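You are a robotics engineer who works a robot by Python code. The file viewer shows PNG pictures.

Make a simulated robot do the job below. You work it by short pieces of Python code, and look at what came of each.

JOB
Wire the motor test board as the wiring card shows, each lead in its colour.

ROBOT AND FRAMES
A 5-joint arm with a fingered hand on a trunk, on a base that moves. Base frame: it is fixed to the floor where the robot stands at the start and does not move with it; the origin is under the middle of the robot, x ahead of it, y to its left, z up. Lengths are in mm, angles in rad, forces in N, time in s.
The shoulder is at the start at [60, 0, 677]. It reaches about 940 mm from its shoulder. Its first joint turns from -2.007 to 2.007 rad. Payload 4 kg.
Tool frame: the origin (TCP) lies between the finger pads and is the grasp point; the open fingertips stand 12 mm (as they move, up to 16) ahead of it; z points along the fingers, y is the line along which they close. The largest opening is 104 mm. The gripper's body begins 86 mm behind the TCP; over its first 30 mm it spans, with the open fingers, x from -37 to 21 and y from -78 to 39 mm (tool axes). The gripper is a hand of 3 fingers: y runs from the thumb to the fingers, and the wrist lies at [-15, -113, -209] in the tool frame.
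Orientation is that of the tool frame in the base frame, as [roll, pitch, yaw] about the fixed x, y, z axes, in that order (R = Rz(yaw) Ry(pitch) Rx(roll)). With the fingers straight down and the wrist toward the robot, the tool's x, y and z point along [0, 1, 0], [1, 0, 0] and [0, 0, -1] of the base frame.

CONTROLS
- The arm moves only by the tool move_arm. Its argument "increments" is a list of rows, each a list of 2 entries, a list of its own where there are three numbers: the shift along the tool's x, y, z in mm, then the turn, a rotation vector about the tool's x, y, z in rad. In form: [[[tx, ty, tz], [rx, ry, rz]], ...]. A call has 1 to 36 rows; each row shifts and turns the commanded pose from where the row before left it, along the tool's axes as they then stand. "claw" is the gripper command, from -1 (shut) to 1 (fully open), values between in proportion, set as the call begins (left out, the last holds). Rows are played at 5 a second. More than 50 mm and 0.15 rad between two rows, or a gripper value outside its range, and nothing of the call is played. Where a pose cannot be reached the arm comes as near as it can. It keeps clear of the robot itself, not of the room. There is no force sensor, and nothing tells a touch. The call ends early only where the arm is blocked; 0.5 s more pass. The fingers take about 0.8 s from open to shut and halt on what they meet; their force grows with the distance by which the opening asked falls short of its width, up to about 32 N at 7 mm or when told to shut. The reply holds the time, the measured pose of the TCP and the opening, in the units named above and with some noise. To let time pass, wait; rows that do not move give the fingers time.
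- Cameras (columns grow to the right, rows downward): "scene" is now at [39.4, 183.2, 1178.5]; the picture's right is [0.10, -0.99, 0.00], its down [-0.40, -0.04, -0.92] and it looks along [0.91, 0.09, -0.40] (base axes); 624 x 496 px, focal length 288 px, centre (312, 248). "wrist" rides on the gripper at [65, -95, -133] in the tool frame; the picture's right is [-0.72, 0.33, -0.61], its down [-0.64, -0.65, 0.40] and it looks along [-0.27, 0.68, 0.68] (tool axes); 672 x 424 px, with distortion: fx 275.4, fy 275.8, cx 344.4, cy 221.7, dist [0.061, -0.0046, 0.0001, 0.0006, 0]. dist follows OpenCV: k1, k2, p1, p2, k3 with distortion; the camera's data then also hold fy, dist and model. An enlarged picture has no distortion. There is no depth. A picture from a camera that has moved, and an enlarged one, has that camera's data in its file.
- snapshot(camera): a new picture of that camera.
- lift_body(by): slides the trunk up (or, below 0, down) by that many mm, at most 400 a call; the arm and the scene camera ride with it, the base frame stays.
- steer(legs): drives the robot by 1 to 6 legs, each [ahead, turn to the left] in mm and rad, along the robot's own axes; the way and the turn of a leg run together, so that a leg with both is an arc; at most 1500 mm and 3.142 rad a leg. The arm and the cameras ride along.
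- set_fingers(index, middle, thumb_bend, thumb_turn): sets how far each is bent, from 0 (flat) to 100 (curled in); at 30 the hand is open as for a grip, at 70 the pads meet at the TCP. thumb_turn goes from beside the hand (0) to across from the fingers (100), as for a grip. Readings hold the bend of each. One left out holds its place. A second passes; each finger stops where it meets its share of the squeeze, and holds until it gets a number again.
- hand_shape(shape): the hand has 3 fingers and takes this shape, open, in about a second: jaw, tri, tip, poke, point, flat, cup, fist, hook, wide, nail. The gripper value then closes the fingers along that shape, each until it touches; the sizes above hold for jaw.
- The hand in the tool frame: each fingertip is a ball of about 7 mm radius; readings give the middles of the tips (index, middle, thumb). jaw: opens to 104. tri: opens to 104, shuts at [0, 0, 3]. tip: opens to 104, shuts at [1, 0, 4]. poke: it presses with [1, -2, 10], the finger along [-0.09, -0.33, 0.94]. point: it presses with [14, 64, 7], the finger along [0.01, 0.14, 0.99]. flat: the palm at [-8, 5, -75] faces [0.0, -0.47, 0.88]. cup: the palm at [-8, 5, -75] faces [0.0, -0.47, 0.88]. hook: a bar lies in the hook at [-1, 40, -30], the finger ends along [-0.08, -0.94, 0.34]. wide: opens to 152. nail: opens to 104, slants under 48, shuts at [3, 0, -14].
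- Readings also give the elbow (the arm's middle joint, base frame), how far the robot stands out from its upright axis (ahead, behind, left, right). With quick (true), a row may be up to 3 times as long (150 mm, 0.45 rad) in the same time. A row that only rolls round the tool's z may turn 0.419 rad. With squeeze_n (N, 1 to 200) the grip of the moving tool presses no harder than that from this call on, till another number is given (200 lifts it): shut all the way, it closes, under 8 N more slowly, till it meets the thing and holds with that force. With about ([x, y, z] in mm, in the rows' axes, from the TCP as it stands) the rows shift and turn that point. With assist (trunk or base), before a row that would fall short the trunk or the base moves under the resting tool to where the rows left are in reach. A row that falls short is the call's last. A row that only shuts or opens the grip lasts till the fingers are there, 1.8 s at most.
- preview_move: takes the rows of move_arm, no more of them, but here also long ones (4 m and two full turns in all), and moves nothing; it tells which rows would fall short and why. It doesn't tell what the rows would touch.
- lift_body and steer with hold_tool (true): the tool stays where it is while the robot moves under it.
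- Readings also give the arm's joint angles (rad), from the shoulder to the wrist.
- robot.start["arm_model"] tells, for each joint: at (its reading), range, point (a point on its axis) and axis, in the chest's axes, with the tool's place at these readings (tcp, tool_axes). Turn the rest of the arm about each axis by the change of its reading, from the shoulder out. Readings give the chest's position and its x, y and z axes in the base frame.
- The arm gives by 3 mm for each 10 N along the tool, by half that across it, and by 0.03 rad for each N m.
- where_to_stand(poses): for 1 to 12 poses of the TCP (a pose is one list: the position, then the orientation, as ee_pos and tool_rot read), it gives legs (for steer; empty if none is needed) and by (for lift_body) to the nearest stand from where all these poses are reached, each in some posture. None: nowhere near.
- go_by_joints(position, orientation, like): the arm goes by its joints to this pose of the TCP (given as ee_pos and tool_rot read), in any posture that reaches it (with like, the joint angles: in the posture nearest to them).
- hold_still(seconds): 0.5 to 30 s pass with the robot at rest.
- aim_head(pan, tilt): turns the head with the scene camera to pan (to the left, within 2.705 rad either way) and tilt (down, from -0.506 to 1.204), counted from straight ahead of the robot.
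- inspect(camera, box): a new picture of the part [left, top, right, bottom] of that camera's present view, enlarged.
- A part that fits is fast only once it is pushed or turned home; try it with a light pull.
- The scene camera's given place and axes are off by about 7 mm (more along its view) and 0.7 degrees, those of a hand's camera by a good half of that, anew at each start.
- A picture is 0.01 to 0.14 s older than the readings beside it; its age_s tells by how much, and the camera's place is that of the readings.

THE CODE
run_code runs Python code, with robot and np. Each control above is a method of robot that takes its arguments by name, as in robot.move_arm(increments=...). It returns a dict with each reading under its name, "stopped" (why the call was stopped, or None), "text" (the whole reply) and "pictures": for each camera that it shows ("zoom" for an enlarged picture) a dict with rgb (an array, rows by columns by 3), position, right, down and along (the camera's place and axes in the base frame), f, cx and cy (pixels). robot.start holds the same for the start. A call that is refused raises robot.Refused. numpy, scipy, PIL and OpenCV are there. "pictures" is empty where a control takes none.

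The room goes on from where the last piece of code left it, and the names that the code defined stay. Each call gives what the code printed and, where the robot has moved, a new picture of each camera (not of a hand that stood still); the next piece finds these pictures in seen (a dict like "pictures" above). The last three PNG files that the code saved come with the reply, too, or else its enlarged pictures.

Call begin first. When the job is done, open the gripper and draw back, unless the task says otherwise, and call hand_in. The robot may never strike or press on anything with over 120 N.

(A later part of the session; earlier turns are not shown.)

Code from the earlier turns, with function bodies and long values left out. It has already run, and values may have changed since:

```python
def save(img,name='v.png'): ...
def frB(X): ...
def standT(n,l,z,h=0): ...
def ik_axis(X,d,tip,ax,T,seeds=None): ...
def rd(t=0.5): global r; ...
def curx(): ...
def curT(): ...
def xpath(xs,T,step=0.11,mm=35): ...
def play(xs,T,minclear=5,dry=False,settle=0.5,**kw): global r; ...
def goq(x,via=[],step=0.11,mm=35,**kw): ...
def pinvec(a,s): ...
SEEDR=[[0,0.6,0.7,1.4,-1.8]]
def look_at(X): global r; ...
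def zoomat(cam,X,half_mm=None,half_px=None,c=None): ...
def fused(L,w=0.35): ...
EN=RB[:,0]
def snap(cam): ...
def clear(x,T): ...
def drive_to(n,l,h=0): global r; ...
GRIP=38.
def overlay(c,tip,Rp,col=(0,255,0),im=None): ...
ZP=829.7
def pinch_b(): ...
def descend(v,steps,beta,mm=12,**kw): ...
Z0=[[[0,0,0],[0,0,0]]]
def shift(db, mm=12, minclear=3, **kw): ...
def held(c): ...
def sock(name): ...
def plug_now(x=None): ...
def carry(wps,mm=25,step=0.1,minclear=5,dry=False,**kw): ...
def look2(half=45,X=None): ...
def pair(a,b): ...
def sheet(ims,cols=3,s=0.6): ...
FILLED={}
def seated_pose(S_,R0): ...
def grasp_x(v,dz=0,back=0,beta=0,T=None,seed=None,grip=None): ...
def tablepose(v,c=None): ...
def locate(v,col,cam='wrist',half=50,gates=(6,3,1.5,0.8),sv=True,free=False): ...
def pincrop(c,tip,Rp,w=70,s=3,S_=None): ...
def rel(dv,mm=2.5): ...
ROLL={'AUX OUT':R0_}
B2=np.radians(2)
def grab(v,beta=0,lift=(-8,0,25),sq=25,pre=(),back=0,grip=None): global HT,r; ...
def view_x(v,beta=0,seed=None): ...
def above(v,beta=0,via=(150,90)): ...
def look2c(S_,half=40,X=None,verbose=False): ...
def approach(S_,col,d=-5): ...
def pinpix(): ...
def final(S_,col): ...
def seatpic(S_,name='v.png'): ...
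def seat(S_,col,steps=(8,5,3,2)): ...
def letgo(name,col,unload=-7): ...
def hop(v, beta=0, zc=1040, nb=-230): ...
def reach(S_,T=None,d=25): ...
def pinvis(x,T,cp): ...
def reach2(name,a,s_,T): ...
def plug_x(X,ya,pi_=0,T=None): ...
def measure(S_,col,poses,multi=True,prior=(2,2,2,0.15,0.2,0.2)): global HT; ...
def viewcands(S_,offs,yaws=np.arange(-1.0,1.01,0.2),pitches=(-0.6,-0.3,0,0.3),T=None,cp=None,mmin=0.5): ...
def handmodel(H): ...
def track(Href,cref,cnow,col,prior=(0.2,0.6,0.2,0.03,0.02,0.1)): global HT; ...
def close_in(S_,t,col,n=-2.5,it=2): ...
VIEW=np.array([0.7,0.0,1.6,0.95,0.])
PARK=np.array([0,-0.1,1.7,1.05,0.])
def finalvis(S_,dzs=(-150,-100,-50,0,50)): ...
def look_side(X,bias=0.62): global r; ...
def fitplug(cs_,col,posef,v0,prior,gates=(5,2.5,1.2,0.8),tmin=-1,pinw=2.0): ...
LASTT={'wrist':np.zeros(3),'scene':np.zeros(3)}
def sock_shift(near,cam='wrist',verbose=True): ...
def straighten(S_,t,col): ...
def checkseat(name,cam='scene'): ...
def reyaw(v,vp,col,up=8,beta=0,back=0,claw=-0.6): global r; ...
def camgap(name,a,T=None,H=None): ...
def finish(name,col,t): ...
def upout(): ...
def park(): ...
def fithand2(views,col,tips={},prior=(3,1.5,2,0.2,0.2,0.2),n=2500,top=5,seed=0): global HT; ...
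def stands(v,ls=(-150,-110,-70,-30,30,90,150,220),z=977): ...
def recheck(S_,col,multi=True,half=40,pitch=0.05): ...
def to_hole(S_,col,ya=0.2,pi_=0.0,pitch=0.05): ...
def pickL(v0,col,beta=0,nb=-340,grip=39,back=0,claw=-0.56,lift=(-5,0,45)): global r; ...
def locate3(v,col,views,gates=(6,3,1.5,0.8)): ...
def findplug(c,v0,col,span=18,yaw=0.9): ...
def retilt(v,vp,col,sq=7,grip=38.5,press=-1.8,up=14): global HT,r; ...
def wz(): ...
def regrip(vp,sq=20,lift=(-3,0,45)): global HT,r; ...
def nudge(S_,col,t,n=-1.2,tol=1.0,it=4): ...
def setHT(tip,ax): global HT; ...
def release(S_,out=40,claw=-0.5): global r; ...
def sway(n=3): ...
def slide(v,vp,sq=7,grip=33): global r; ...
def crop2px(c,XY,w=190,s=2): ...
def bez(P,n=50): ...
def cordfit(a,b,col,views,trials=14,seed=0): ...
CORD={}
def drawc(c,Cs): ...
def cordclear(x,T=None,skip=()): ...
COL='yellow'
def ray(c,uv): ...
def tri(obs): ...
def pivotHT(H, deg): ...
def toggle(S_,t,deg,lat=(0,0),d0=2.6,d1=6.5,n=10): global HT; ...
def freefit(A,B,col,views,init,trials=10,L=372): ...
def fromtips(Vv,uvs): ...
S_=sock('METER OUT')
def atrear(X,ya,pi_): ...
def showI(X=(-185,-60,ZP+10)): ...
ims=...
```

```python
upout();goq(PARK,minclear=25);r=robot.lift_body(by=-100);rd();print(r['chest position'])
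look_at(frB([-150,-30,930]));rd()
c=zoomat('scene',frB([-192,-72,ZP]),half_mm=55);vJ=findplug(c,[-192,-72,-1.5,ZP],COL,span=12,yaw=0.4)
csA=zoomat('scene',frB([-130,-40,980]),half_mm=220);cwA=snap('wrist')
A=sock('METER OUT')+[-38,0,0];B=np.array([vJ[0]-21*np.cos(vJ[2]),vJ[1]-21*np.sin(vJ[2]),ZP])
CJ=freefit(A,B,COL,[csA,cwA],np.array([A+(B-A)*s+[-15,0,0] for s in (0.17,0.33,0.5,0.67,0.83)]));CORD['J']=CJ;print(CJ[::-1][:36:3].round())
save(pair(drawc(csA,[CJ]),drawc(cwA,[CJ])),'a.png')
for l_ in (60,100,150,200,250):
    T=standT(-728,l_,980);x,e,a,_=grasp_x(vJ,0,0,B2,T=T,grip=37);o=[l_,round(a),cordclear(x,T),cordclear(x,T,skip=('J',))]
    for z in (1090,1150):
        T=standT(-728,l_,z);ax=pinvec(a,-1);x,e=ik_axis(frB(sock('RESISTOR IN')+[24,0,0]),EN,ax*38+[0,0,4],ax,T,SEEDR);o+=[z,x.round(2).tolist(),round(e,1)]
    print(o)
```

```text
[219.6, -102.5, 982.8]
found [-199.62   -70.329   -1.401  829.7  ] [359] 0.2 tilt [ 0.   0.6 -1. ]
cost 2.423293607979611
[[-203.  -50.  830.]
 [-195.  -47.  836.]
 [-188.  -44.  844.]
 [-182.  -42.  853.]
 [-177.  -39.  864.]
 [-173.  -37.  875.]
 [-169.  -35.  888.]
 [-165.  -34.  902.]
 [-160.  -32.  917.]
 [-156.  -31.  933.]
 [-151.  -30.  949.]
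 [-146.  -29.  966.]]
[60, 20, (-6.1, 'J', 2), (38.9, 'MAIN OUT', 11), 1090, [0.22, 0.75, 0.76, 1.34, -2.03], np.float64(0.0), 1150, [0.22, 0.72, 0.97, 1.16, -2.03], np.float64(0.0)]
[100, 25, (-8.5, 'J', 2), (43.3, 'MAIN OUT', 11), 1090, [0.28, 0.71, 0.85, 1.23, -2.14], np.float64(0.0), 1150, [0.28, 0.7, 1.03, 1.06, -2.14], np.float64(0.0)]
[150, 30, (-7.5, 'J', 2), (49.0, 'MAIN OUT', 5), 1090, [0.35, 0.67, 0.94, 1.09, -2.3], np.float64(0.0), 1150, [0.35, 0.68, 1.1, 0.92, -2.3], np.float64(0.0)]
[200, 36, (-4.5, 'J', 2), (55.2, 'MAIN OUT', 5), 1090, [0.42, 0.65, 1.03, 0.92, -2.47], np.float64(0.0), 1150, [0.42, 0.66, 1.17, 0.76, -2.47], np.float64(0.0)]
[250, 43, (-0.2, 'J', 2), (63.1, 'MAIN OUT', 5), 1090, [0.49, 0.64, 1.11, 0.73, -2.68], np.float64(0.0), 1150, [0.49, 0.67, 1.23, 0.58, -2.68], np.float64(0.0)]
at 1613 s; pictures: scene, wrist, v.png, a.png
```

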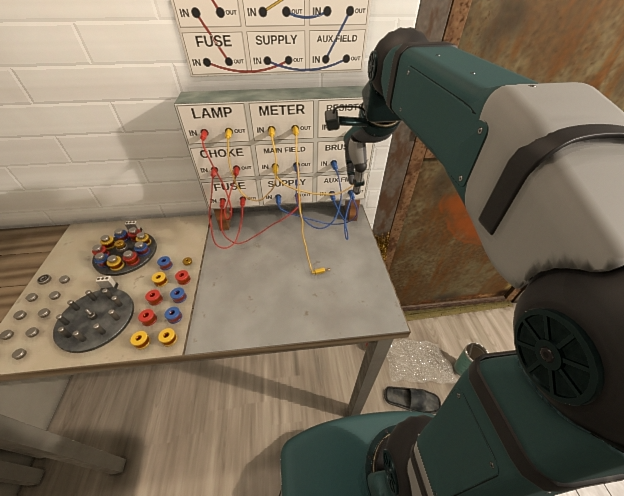

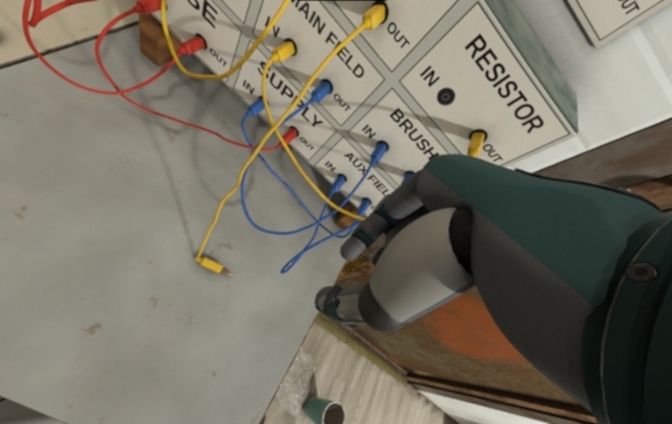

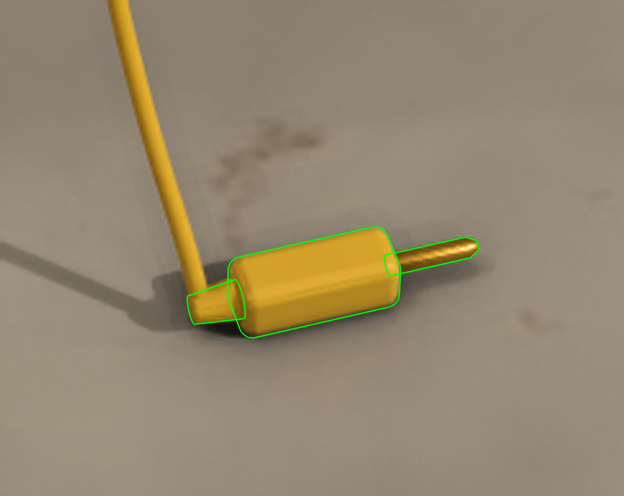

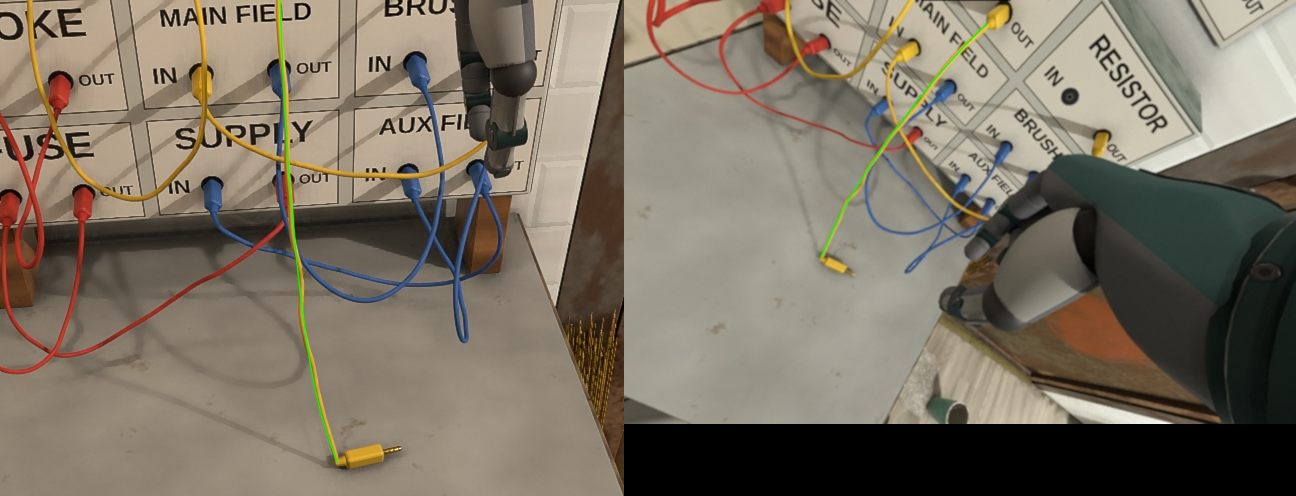

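```python
drive_to(-728,80)
goq(VIEW);look_at(frB([-170,-50,880]));rd()
vJ,c=locate(vJ,COL,'scene',gates=(6,3,1.5,0.8),sv=False)
r=robot.move_arm(increments=Z0,claw=-0.58)
T=curT();x=grasp_x(vJ,0,0,B2)[0];print(grasp_x(vJ,0,0,B2,grip=36))
via=[grasp_x(vJ,220,130,B2,seed=x)[0],grasp_x(vJ,90,90,B2,seed=x)[0]];xv=grasp_x(vJ,40,30,B2,seed=x,grip=22)[0]
xs=xpath([curx()]+via+[xv],T,0.11,35);print(min(cordclear(q) for q in xs))
play(xs,T,minclear=10)
va,c=locate(vJ,COL)
for dz,bk,g in ((22,8,20),(18,0,20),(4,0,24),(2,0,30),(0.5,0,36)): print(dz,bk,g,cordclear(grasp_x(vJ,dz,bk,B2,grip=g)[0]),cordclear(grasp_x(vJ,dz,bk,B2,grip=g)[0],skip=('J',)))
```

```text
base [-727.111   80.136    0.001] z 983.2
plug scene [-199.915  -70.965   -1.401  829.7  ] [349] 0.17
(array([ 0.289,  0.249,  2.294, -0.176, -0.586]), np.float64(0.005276635385451669), 22.768234895619532, -1)
(29.8, 'MAIN OUT', 5)
plug wrist [-199.319  -71.874   -1.401  829.7  ] [433] 0.18
22 8 20 (14.0, 'J', 3) (22.0, 'MAIN OUT', 5)
18 0 20 (5.8, 'J', 3) (22.0, 'MAIN OUT', 5)
4 0 24 (0.9, 'J', 3) (34.2, 'MAIN OUT', 11)
2 0 30 (-0.4, 'J', 2) (37.5, 'MAIN OUT', 11)
0.5 0 36 (-6.1, 'J', 2) (40.5, 'MAIN OUT', 11)
at 1633 s; pictures: scene, wrist, v.png
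```

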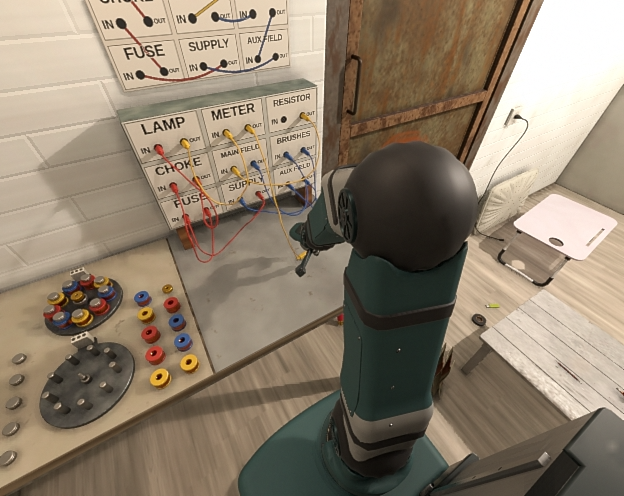

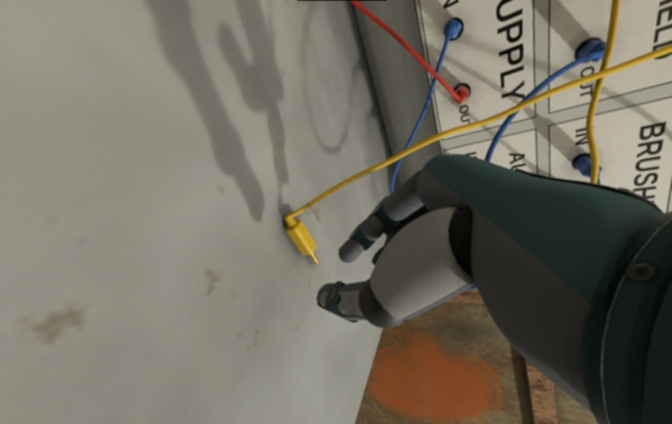

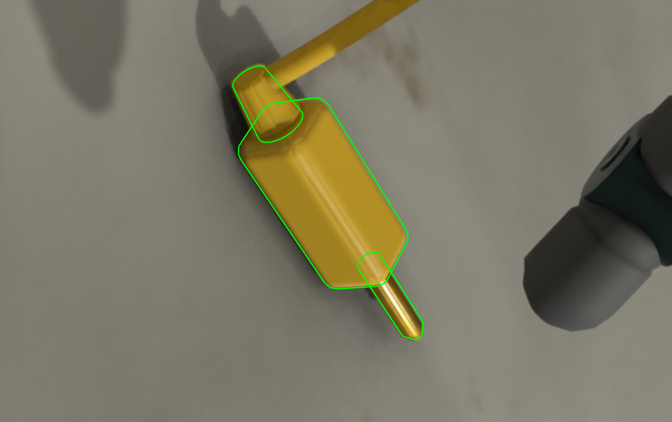

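```python
v=vJ*0.4+va*0.6
T=curT();xs=[curx()]
for dz,bk,g in ((22,8,20),(17,0,20),(4,0,24),(2,0,30),(1,0,36)): xs.append(grasp_x(v,dz,bk,B2,seed=xs[-1],grip=g)[0])
play(xpath(xs,T,0.08,5),T,minclear=3);print(pinch_b().round(1),r['fingertips'])
vb,c=locate(v,COL,sv=False,free=True);cs=zoomat('scene',frB([v[0],v[1],ZP+25]),half_mm=70);save(pair(overlay(c,*tablepose(vb)),cs['rgb']))
```

```text
[-200.   -66.3  834.8] [[-0.1, 18.5, 4.1], [-9.1, -4.1, -47.4], [-0.1, -17.8, 3.5]]
plug wrist [-197.94   -71.422   -1.421  829.655    0.005   -0.   ] [212] 0.17
at 1638 s; pictures: scene, wrist, v.png
```

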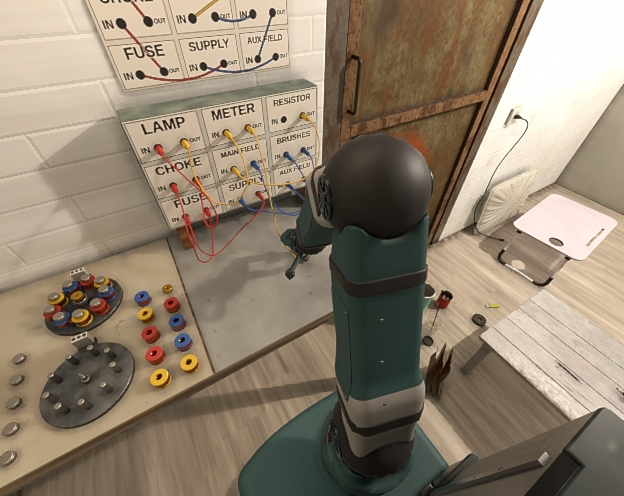

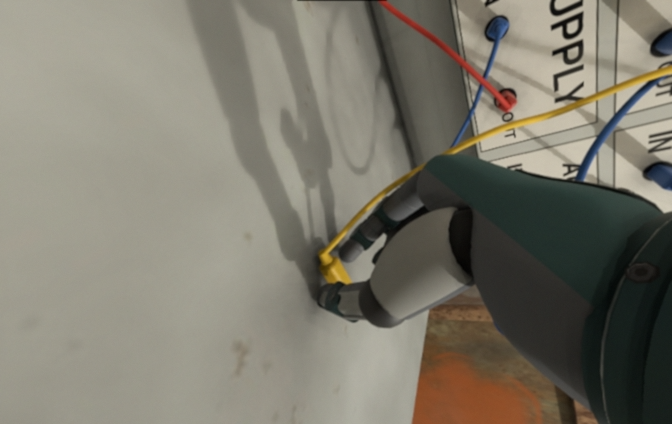

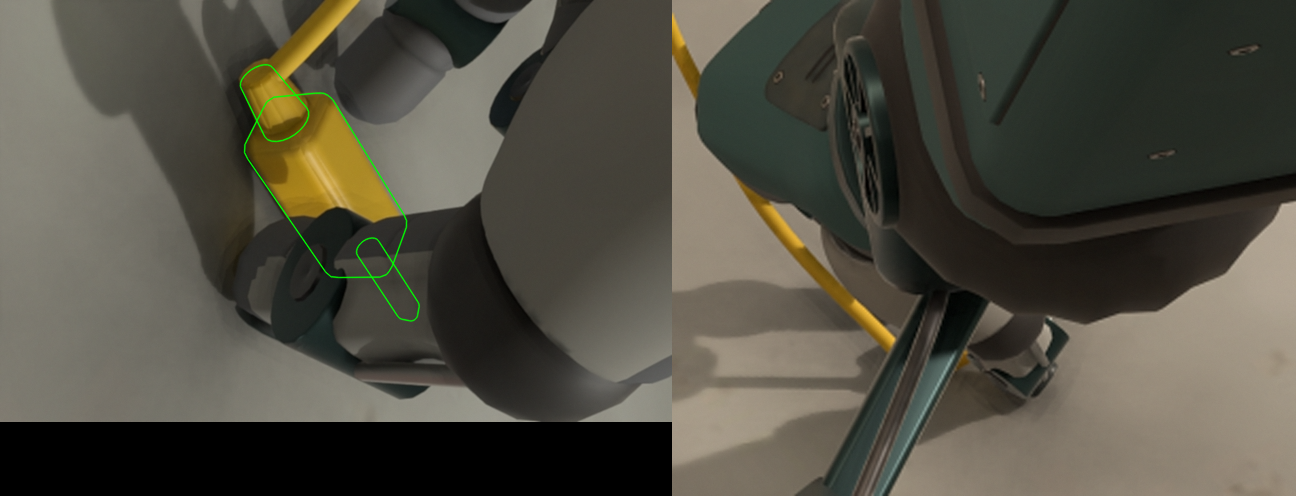

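```python
v=vb[:4].copy();v[3]=ZP
descend(v,[(0.3,0)],B2,grip=37.5)
r=robot.move_arm(increments=Z0,claw=-1,squeeze_n=25);rd()
p0,R0=fused(r);tip,Rp=tablepose(v[:4]);t_,R_=R0.T@(tip-p0),R0.T@Rp
t_[1]+=-0.5-(t_-GRIP*R_[:,0])[1];HT=(t_,R_)
print('shut',r['width'],r['fingertips'][0],r['fingertips'][2],pinch_b().round(1))
shift([0,0,20],mm=6,settle=0);shift([-25,0,35],mm=8)
if sway(3)>1.5: r=robot.set_fingers(thumb_turn=100);sway(2)
c=zoomat('wrist',fused(r)[0],half_mm=45);save(overlay(c,*held(c)));print(plug_now(),r['fingertips'])
```

```text
pinch [-199.4  -65.7  834.2] err [-0.4 -0.7  0.8] ee err [-0.1 -0.8  1.1]
shut 0.6 [1.4, 4.5, 4.0] [-10.5, -10.7, 2.4] [-198.7  -64.1  833.1]
thumb x [-7.3, -7.3, -7.3] 0.0
(array([-218.131, -102.362,  885.288]), -1.4237566235008614, 0.009926916572820656) [[5.6, 6.2, 4.4], [-8.0, -2.4, -58.7], [-7.3, -10.3, 3.1]]
at 1646 s; pictures: scene, wrist, v.png
```

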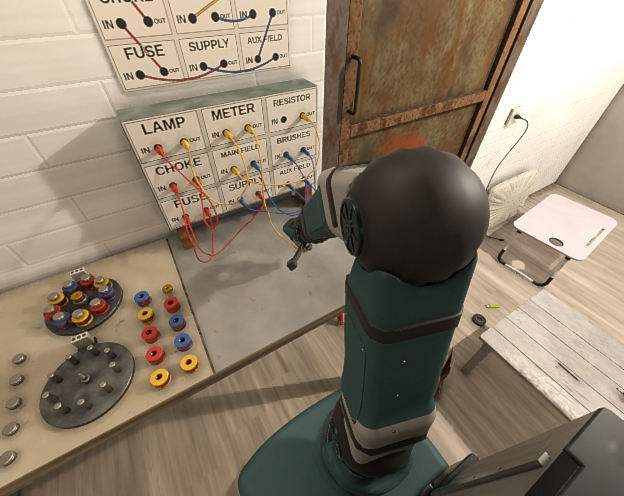

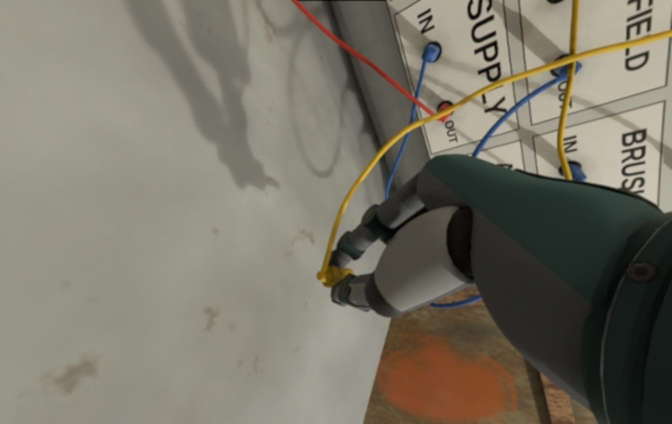

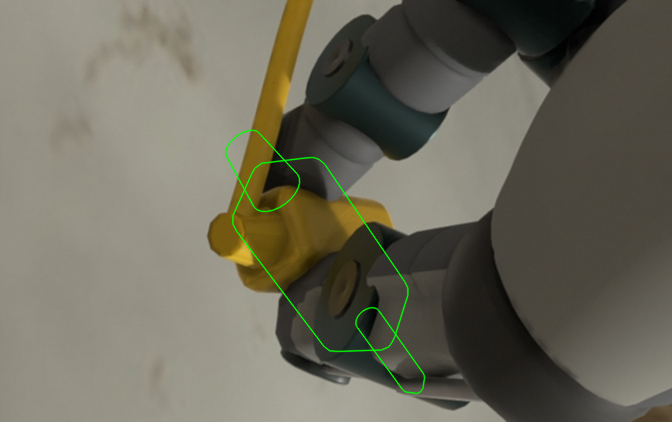

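```python
r=robot.set_fingers(thumb_turn=100);sway(3);print(r['fingertips'],r['bend'])
Vv=look2(45);save(pair(*[overlay(c,*held(c)) for c in Vv]))
```

```text
thumb x [11.1, 11.1, 11.1] 2.8
[[0.2, 4.6, 4.8], [-8.0, -2.4, -58.7], [11.1, -10.6, 3.3]] [67.0, 100.0, 69.0, 96.0]
at 1649 s; pictures: scene, wrist, v.png
```

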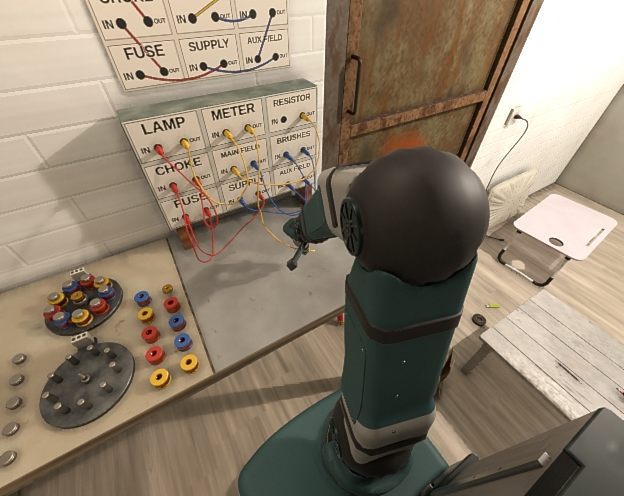

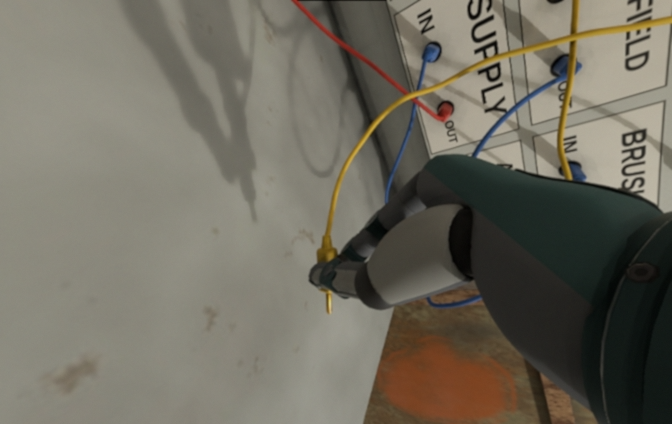

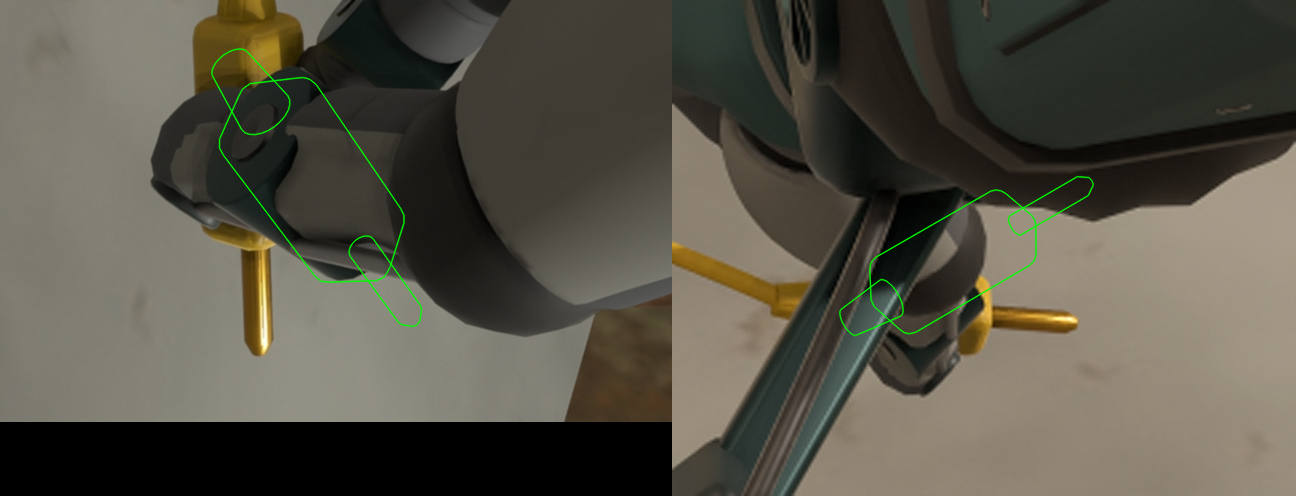

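```python
shift([15,0,-30],mm=8)
r=robot.move_arm(increments=Z0*3,claw=-1,squeeze_n=13);print(r['shape'],r['fingertips'])
for k in range(5): rd(0.5);print(r['width'],r['fingertips'][0],r['fingertips'][2],r['bend'])
Vv=look2(45);save(pair(*[overlay(c,*held(c)) for c in Vv]))
```

```text
tip [[2.0, 5.8, 4.6], [-8.9, -3.6, -55.4], [3.9, -12.9, 3.7]]
0.1 [1.1, 6.3, 5.3] [5.5, -12.9, 3.7] [66.0, 100.0, 69.0, 99.0]
0.1 [1.1, 6.3, 5.3] [5.5, -12.9, 3.7] [66.0, 100.0, 69.0, 99.0]
0.1 [1.1, 6.3, 5.3] [5.5, -12.9, 3.7] [66.0, 100.0, 69.0, 99.0]
0.1 [1.1, 6.3, 5.3] [5.5, -12.9, 3.7] [66.0, 100.0, 69.0, 99.0]
0.1 [1.1, 6.3, 5.3] [5.5, -12.9, 3.7] [66.0, 100.0, 69.0, 99.0]
at 1654 s; pictures: scene, wrist, v.png
```

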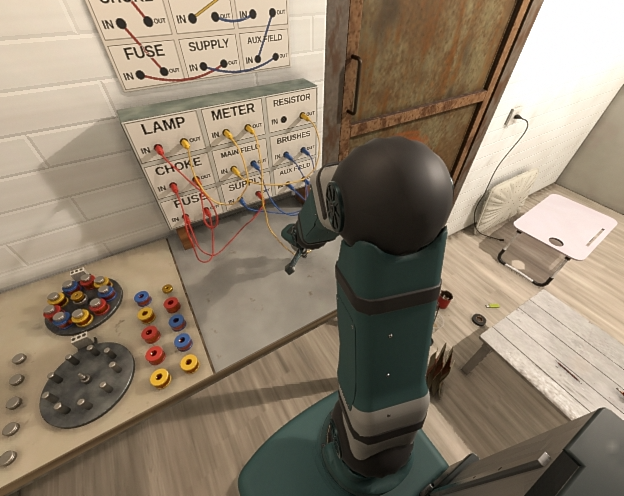

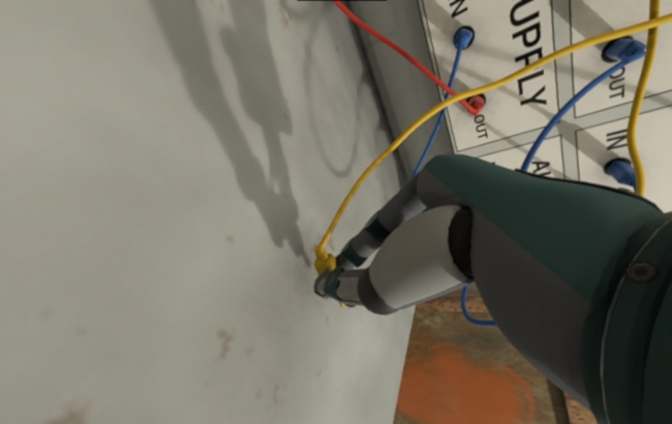

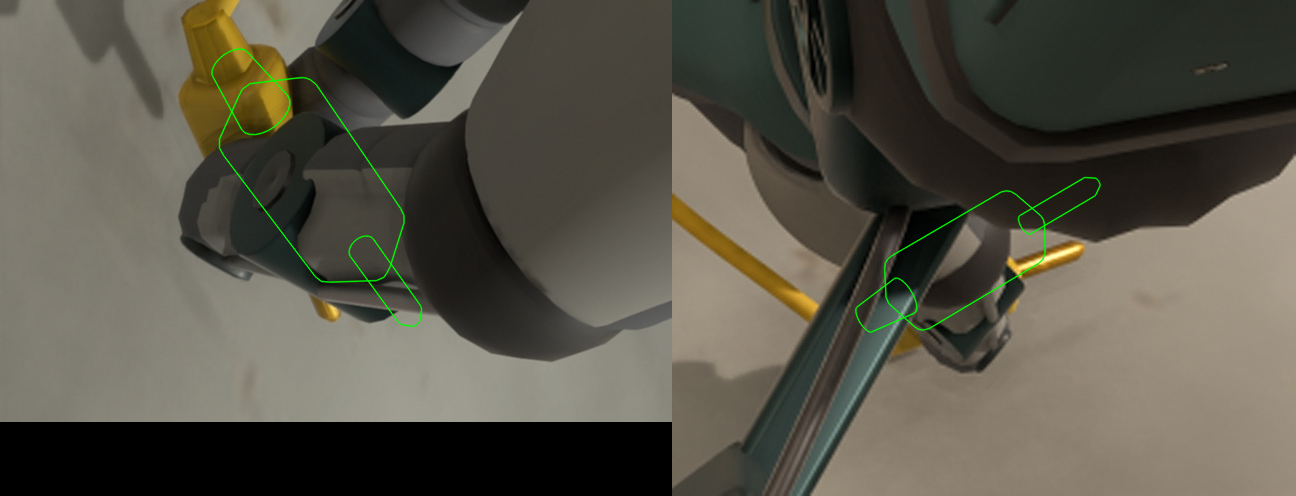

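```python
vp=np.array([-186,-68,-1.36,ZP])
descend(vp,[(14,0),(7,0),(4,0)],B2,grip=37,mm=5)
r=robot.move_arm(increments=Z0,claw=-0.55);rd();print(r['width'],r['fingertips'])
T=curT();xs=[curx()]
for dz,bk,g in ((8,0,28),(20,0,22),(40,28,22)): xs.append(grasp_x(vp,dz,bk,B2,seed=xs[-1],grip=g)[0])
play(xpath(xs,T,0.08,6),T,minclear=3)
c=zoomat('wrist',frB([vp[0],vp[1],ZP]),half_mm=55);v=findplug(c,vp,COL,span=12,yaw=0.6)
v6,c=locate(v,COL,free=True,sv=False)
```

```text
pinch [-187.7  -62.7  838. ] err [-0.4 -0.5  0.9] ee err [-0.3 -0.4  1.1]
23.0 [[-0.7, 19.3, 3.8], [-8.4, -4.0, -48.5], [0.5, -19.3, 2.8]]
found [-189.06   -64.999   -1.449  829.7  ] [414] 0.18 tilt [ 0.  18.5 -1. ]
plug wrist [-188.94   -65.088   -1.448  829.596    0.022   -0.   ] [450] 0.17
at 1662 s; pictures: scene, wrist, v.png
```

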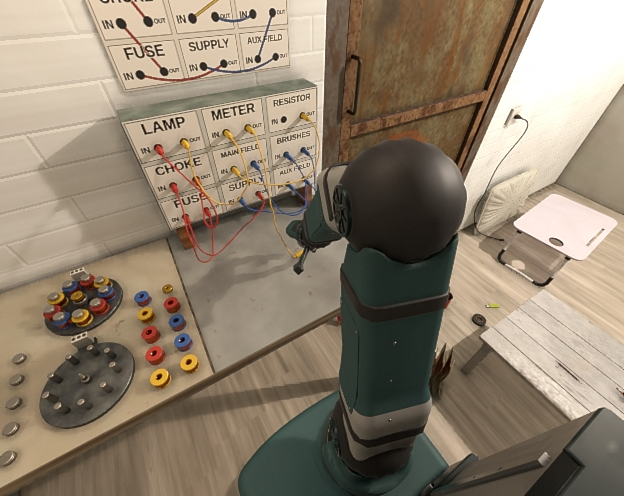

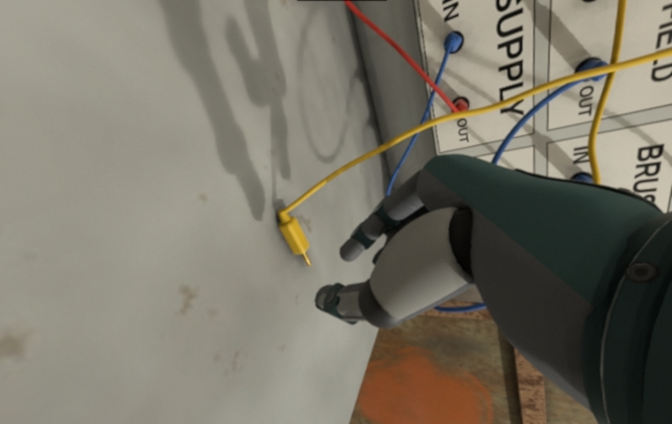

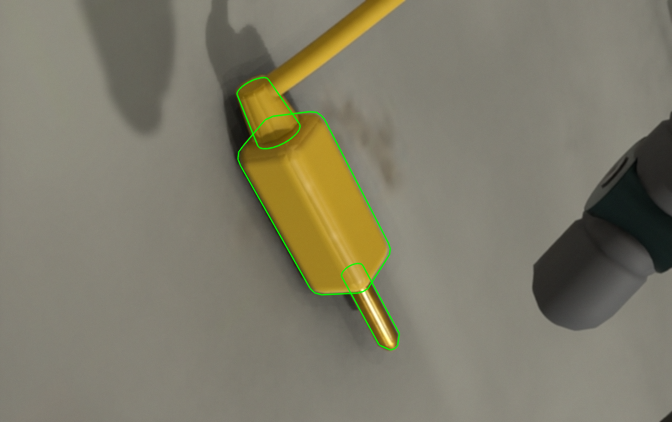

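```python
v=v6[:4].copy();v[3]=ZP;v[1]+=0.4;v[0]-=0.3;B1=np.radians(1.0)
r=robot.move_arm(increments=Z0,claw=-0.62)
T=curT();xs=[curx()]
for dz,bk,g in ((22,8,20),(17,0,20),(4,0,24),(2,0,30),(2,0,37)): xs.append(grasp_x(v,dz,bk,B1,seed=xs[-1],grip=g)[0])
play(xpath(xs,T,0.08,5),T,minclear=3);print(pinch_b().round(1),r['fingertips'])
vb,c=locate(v,COL,sv=False);v=v*0.4+vb*0.6
descend(v,[(0,0)],B1,grip=37.5);print(r['fingertips'])
r=robot.move_arm(increments=Z0*3,claw=-1,squeeze_n=14);rd()
p0,R0=fused(r);tip,Rp=tablepose(v[:4]);t_,R_=R0.T@(tip-p0),R0.T@Rp
t_[1]+=-0.5-(t_-GRIP*R_[:,0])[1];HT=(t_,R_)
print('shut',r['width'],r['fingertips'][0],r['fingertips'][2],pinch_b().round(1))
shift([0,0,22],mm=6);sway(3);print(r['fingertips'])
Vv=look2(45);save(pair(*[overlay(c,*held(c)) for c in Vv]))
```

```text
[-189.9  -58.   835.8] [[0.5, 16.4, 3.1], [-8.5, -3.3, -46.8], [-0.1, -18.4, 3.0]]
plug wrist [-188.436  -65.346   -1.417  829.7  ] [194] 0.21
pinch [-190.4  -59.8  833.6] err [-0.7 -1.1  0.5] ee err [-1.  -1.8  0.4]
[[0.5, 16.4, 3.1], [-8.5, -3.3, -46.8], [-0.1, -18.4, 3.0]]
shut 3.7 [1.0, 10.5, 4.3] [-1.5, -10.7, 2.5] [-190.7  -59.5  833.4]
thumb x [-2.2, -2.0, -2.0] 2.5
[[1.7, 10.9, 5.2], [-8.1, -2.1, -59.1], [-2.0, -9.9, 3.0]]
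at 1673 s; pictures: scene, wrist, v.png
```

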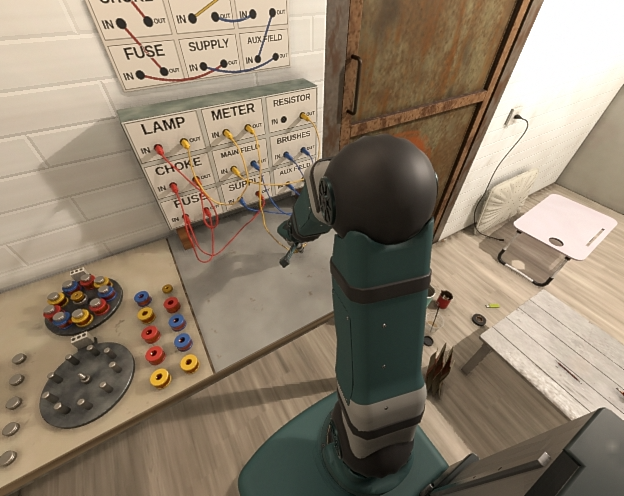

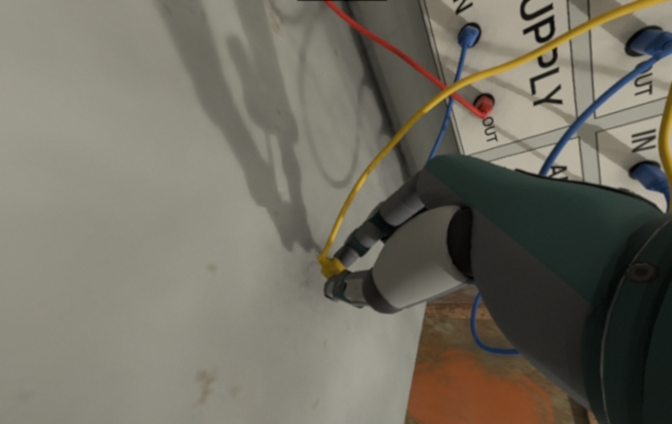

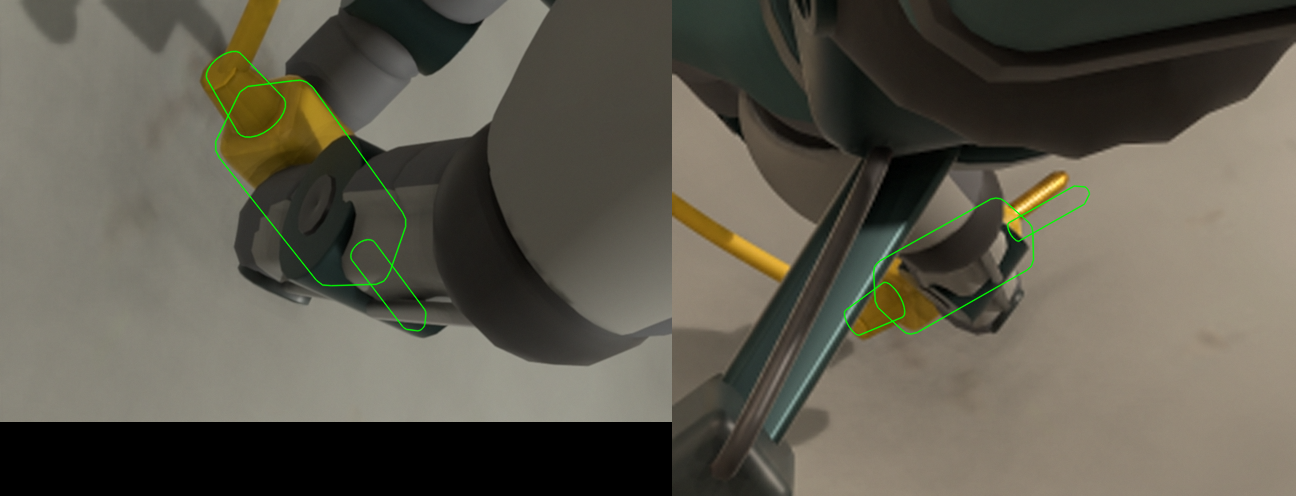

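```python
fithand2(Vv,COL,tips={1:np.array([1066-672,175.])},prior=(2,1.5,2,0.15,0.12,0.2),top=5)
S_=sock('RESISTOR IN');CORD.pop('J');print(plug_now())
carry([([-235,-95,900],-1.3,0),([-250,-100,1000],-1.2),([-240,-110,1110],-0.9)],mm=20)
r=robot.lift_body(by=130,hold_tool=True);rd();print(r['stopped'],r['chest position'],curx(),reach(S_),r['fingertips'])
carry([([-130,-125,1185],-0.4),(S_+[-45,0,8],-0.15,0.1)],mm=18)
look_side(frB(S_+[-50,0,0]),0.55);sway(2)
Vv=look2c(S_,45);save(pair(*[overlay(c,*held(c)) for c in Vv]))
for o in viewcands(S_,[[-15,0,0]],yaws=np.arange(-0.6,0.71,0.1),pitches=(-0.3,-0.2,-0.1,0,0.1,0.2,0.3),mmin=0): print(o)
```

```text
fit2 25.6 [ 0.717  1.598 -0.945 -0.154  0.004  0.137] [181, 161] 0.21 tip [-32.8   6.2  21.1] axis [-0.925  0.135  0.354] tilt 20.7 grip 37.7
(array([-178.637,  -95.363,  849.115]), -1.2936502400012422, -0.014844694715637947)
None [149.4, 119.5, 1109.9] [ 0.326 -0.051  2.033  0.71  -1.059] (array([ 0.25,  0.67,  0.95,  1.14, -1.95]), np.float64(0.01), (5.8, 'board', 4)) [[1.7, 10.9, 5.2], [-8.1, -2.1, -59.1], [-2.0, -9.9, 3.0]]
thumb x [-2.7, -2.7] 2.6
wrist [] shift [-0.33 -0.24 -0.85]
scene [] shift [-0.03  0.43 -0.17]
  tw [-0.3 -0.2 -0.9] ts [-0.   0.4 -0.2]
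([-15, 0, 0], -0.2, 0, 0.3, array([-0.54,  0.21,  0.81]), 35, array([ 0.26,  0.56,  1.12,  1.09, -1.74]))
([-15, 0, 0], -0.3, 0.1, 2.5, array([-0.49,  0.29,  0.82]), 38, array([ 0.25,  0.49,  1.25,  0.92, -1.63]))
([-15, 0, 0], -0.2, 0.1, 3.5, array([-0.46,  0.25,  0.85]), 40, array([ 0.26,  0.48,  1.28,  0.91, -1.74]))
([-15, 0, 0], -0.1, 0.1, 1.5, array([-0.42,  0.22,  0.88]), 43, array([ 0.26,  0.47,  1.31,  0.89, -1.86]))
([-15, 0, 0], 0.7, 0.2, 13.1, array([0.19, 0.58, 0.79]), 80, array([ 0.32,  0.31,  1.95, -0.2 , -2.79]))
([-15, 0, 0], 0.6, 0.3, 1.8, array([0.18, 0.53, 0.83]), 78, array([ 0.31,  0.31,  1.93, -0.14, -2.62]))
at 1687 s; pictures: scene, wrist, v.png
```

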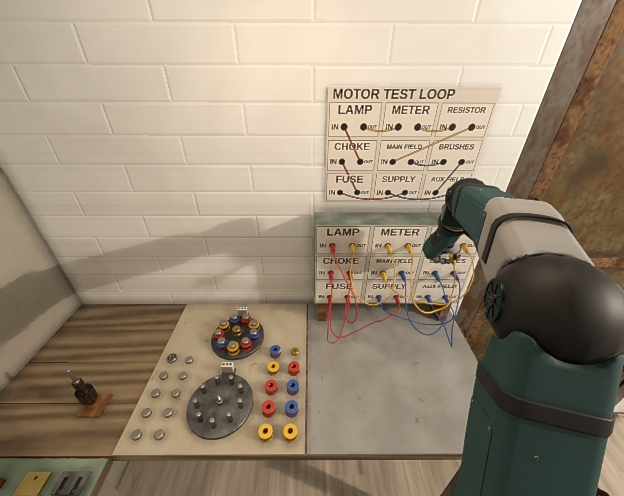

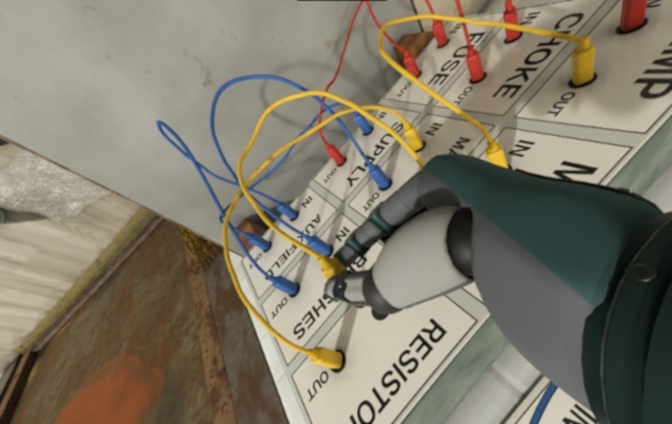

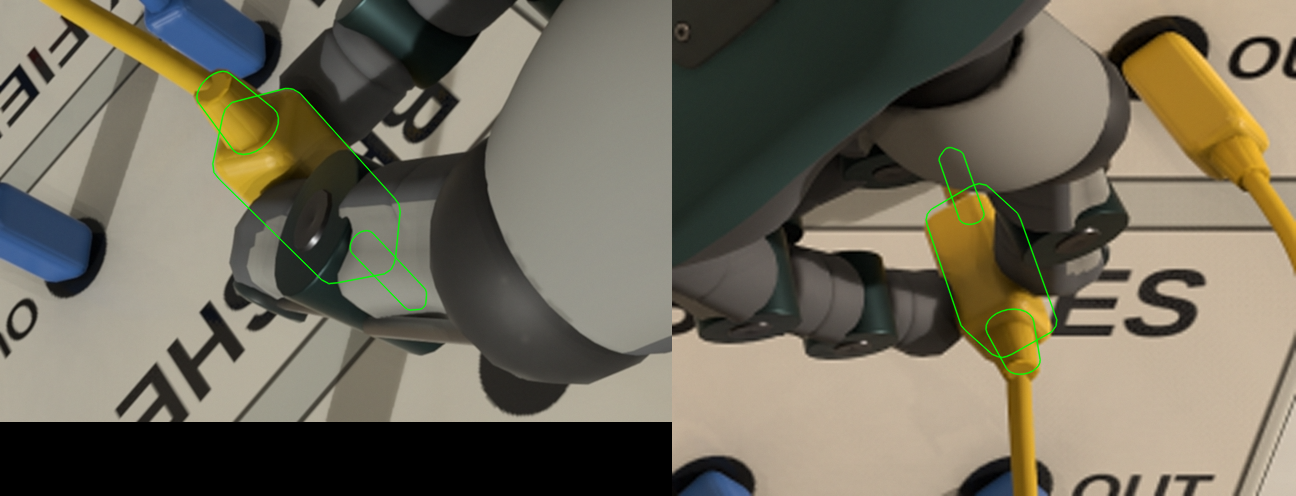

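```python
LASTT['wrist']=np.zeros(3);t=LASTT['wrist'].copy()
carry([(S_+t+[-15,0,0],-0.18,0.03)],mm=8,minclear=2)
t,Vv=recheck(S_,COL,pitch=0.05)
save(np.hstack([pincrop(c,*held(c),w=190,s=2,S_=S_) for c in Vv]),'a.png');save(pair(*[overlay(c,*held(c)) for c in Vv]));print(r['fingertips'])
```

```text
wrist [] shift [0. 0. 0.]
scene [] shift [-0.03  0.43 -0.17]
  tw [0. 0. 0.] ts [-0.   0.4 -0.2]
fit2 29.5 [ 0.027 -0.253  0.197  0.045  0.     0.001] [219, 267] 0.21 tip [-32.9   6.1  20.9] axis [-0.925  0.137  0.354] tilt 20.7 grip 37.7
tip-sock [-15.4   0.8  -1. ] [-0.178  0.032]
[[1.7, 10.9, 5.2], [-8.1, -2.1, -59.1], [-2.7, -9.7, 3.0]]
at 1689 s; pictures: scene, wrist, a.png, v.png
```

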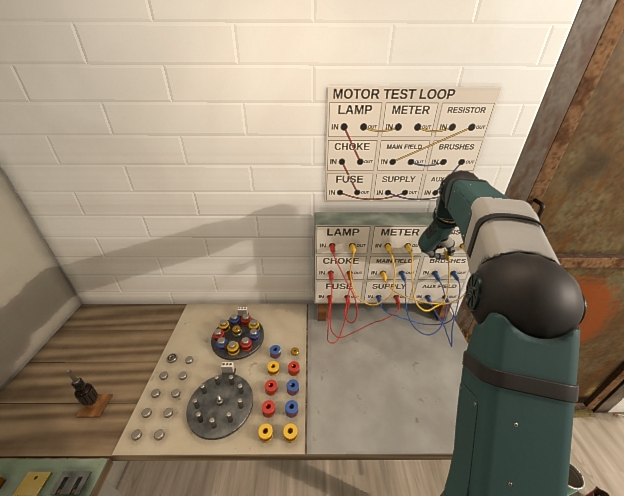

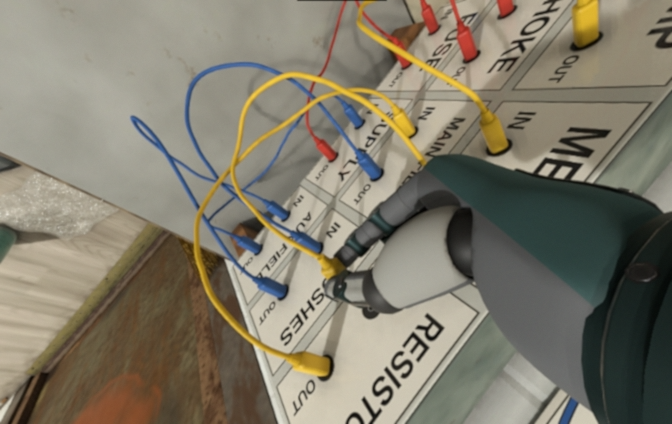

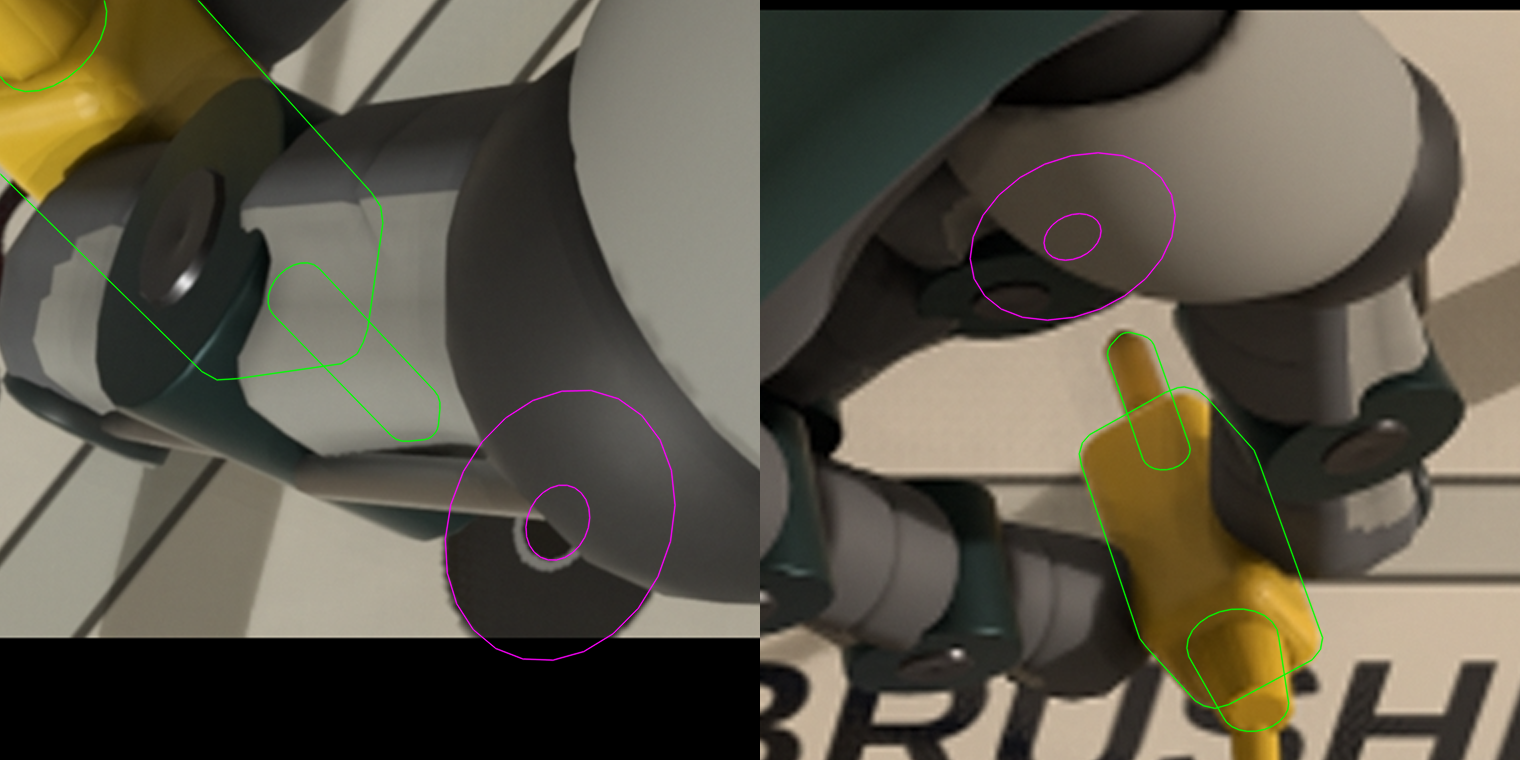

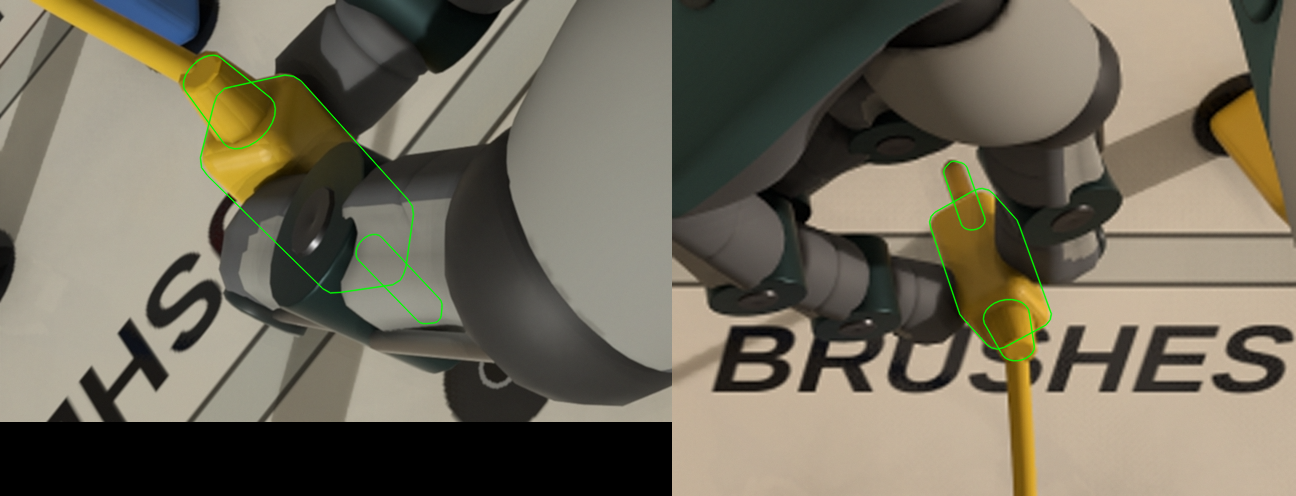

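```python
off=plug_now()[0]-S_-t;p0,ya,pi_=plug_now(curx())
carry([(p0-off+[-2.8,-0.2,0],-0.15,0.03)],mm=2.5,minclear=3);print(clear(curx(),curT()))
t,Vv=recheck(S_,COL,multi=False,pitch=0.01)
save(np.hstack([pincrop(c,*held(c),w=120,s=3,S_=S_) for c in Vv]))
```

```text
(19.6, 'board', 4)
wrist [] shift [0. 0. 0.]
scene [] shift [-0.03  0.43 -0.17]
  tw [0. 0. 0.] ts [-0.   0.4 -0.2]
fit [ 0.067  0.065  0.076 -0.    -0.02  -0.001] [212, 278] 0.2 tip [-33.2   6.2  20.2] axis [-0.932  0.138  0.335] tilt 19.6 cam front -149.9
tip-sock [-2.1  0.2  1. ] [-0.135  0.042]
at 1691 s; pictures: scene, wrist, v.png
```

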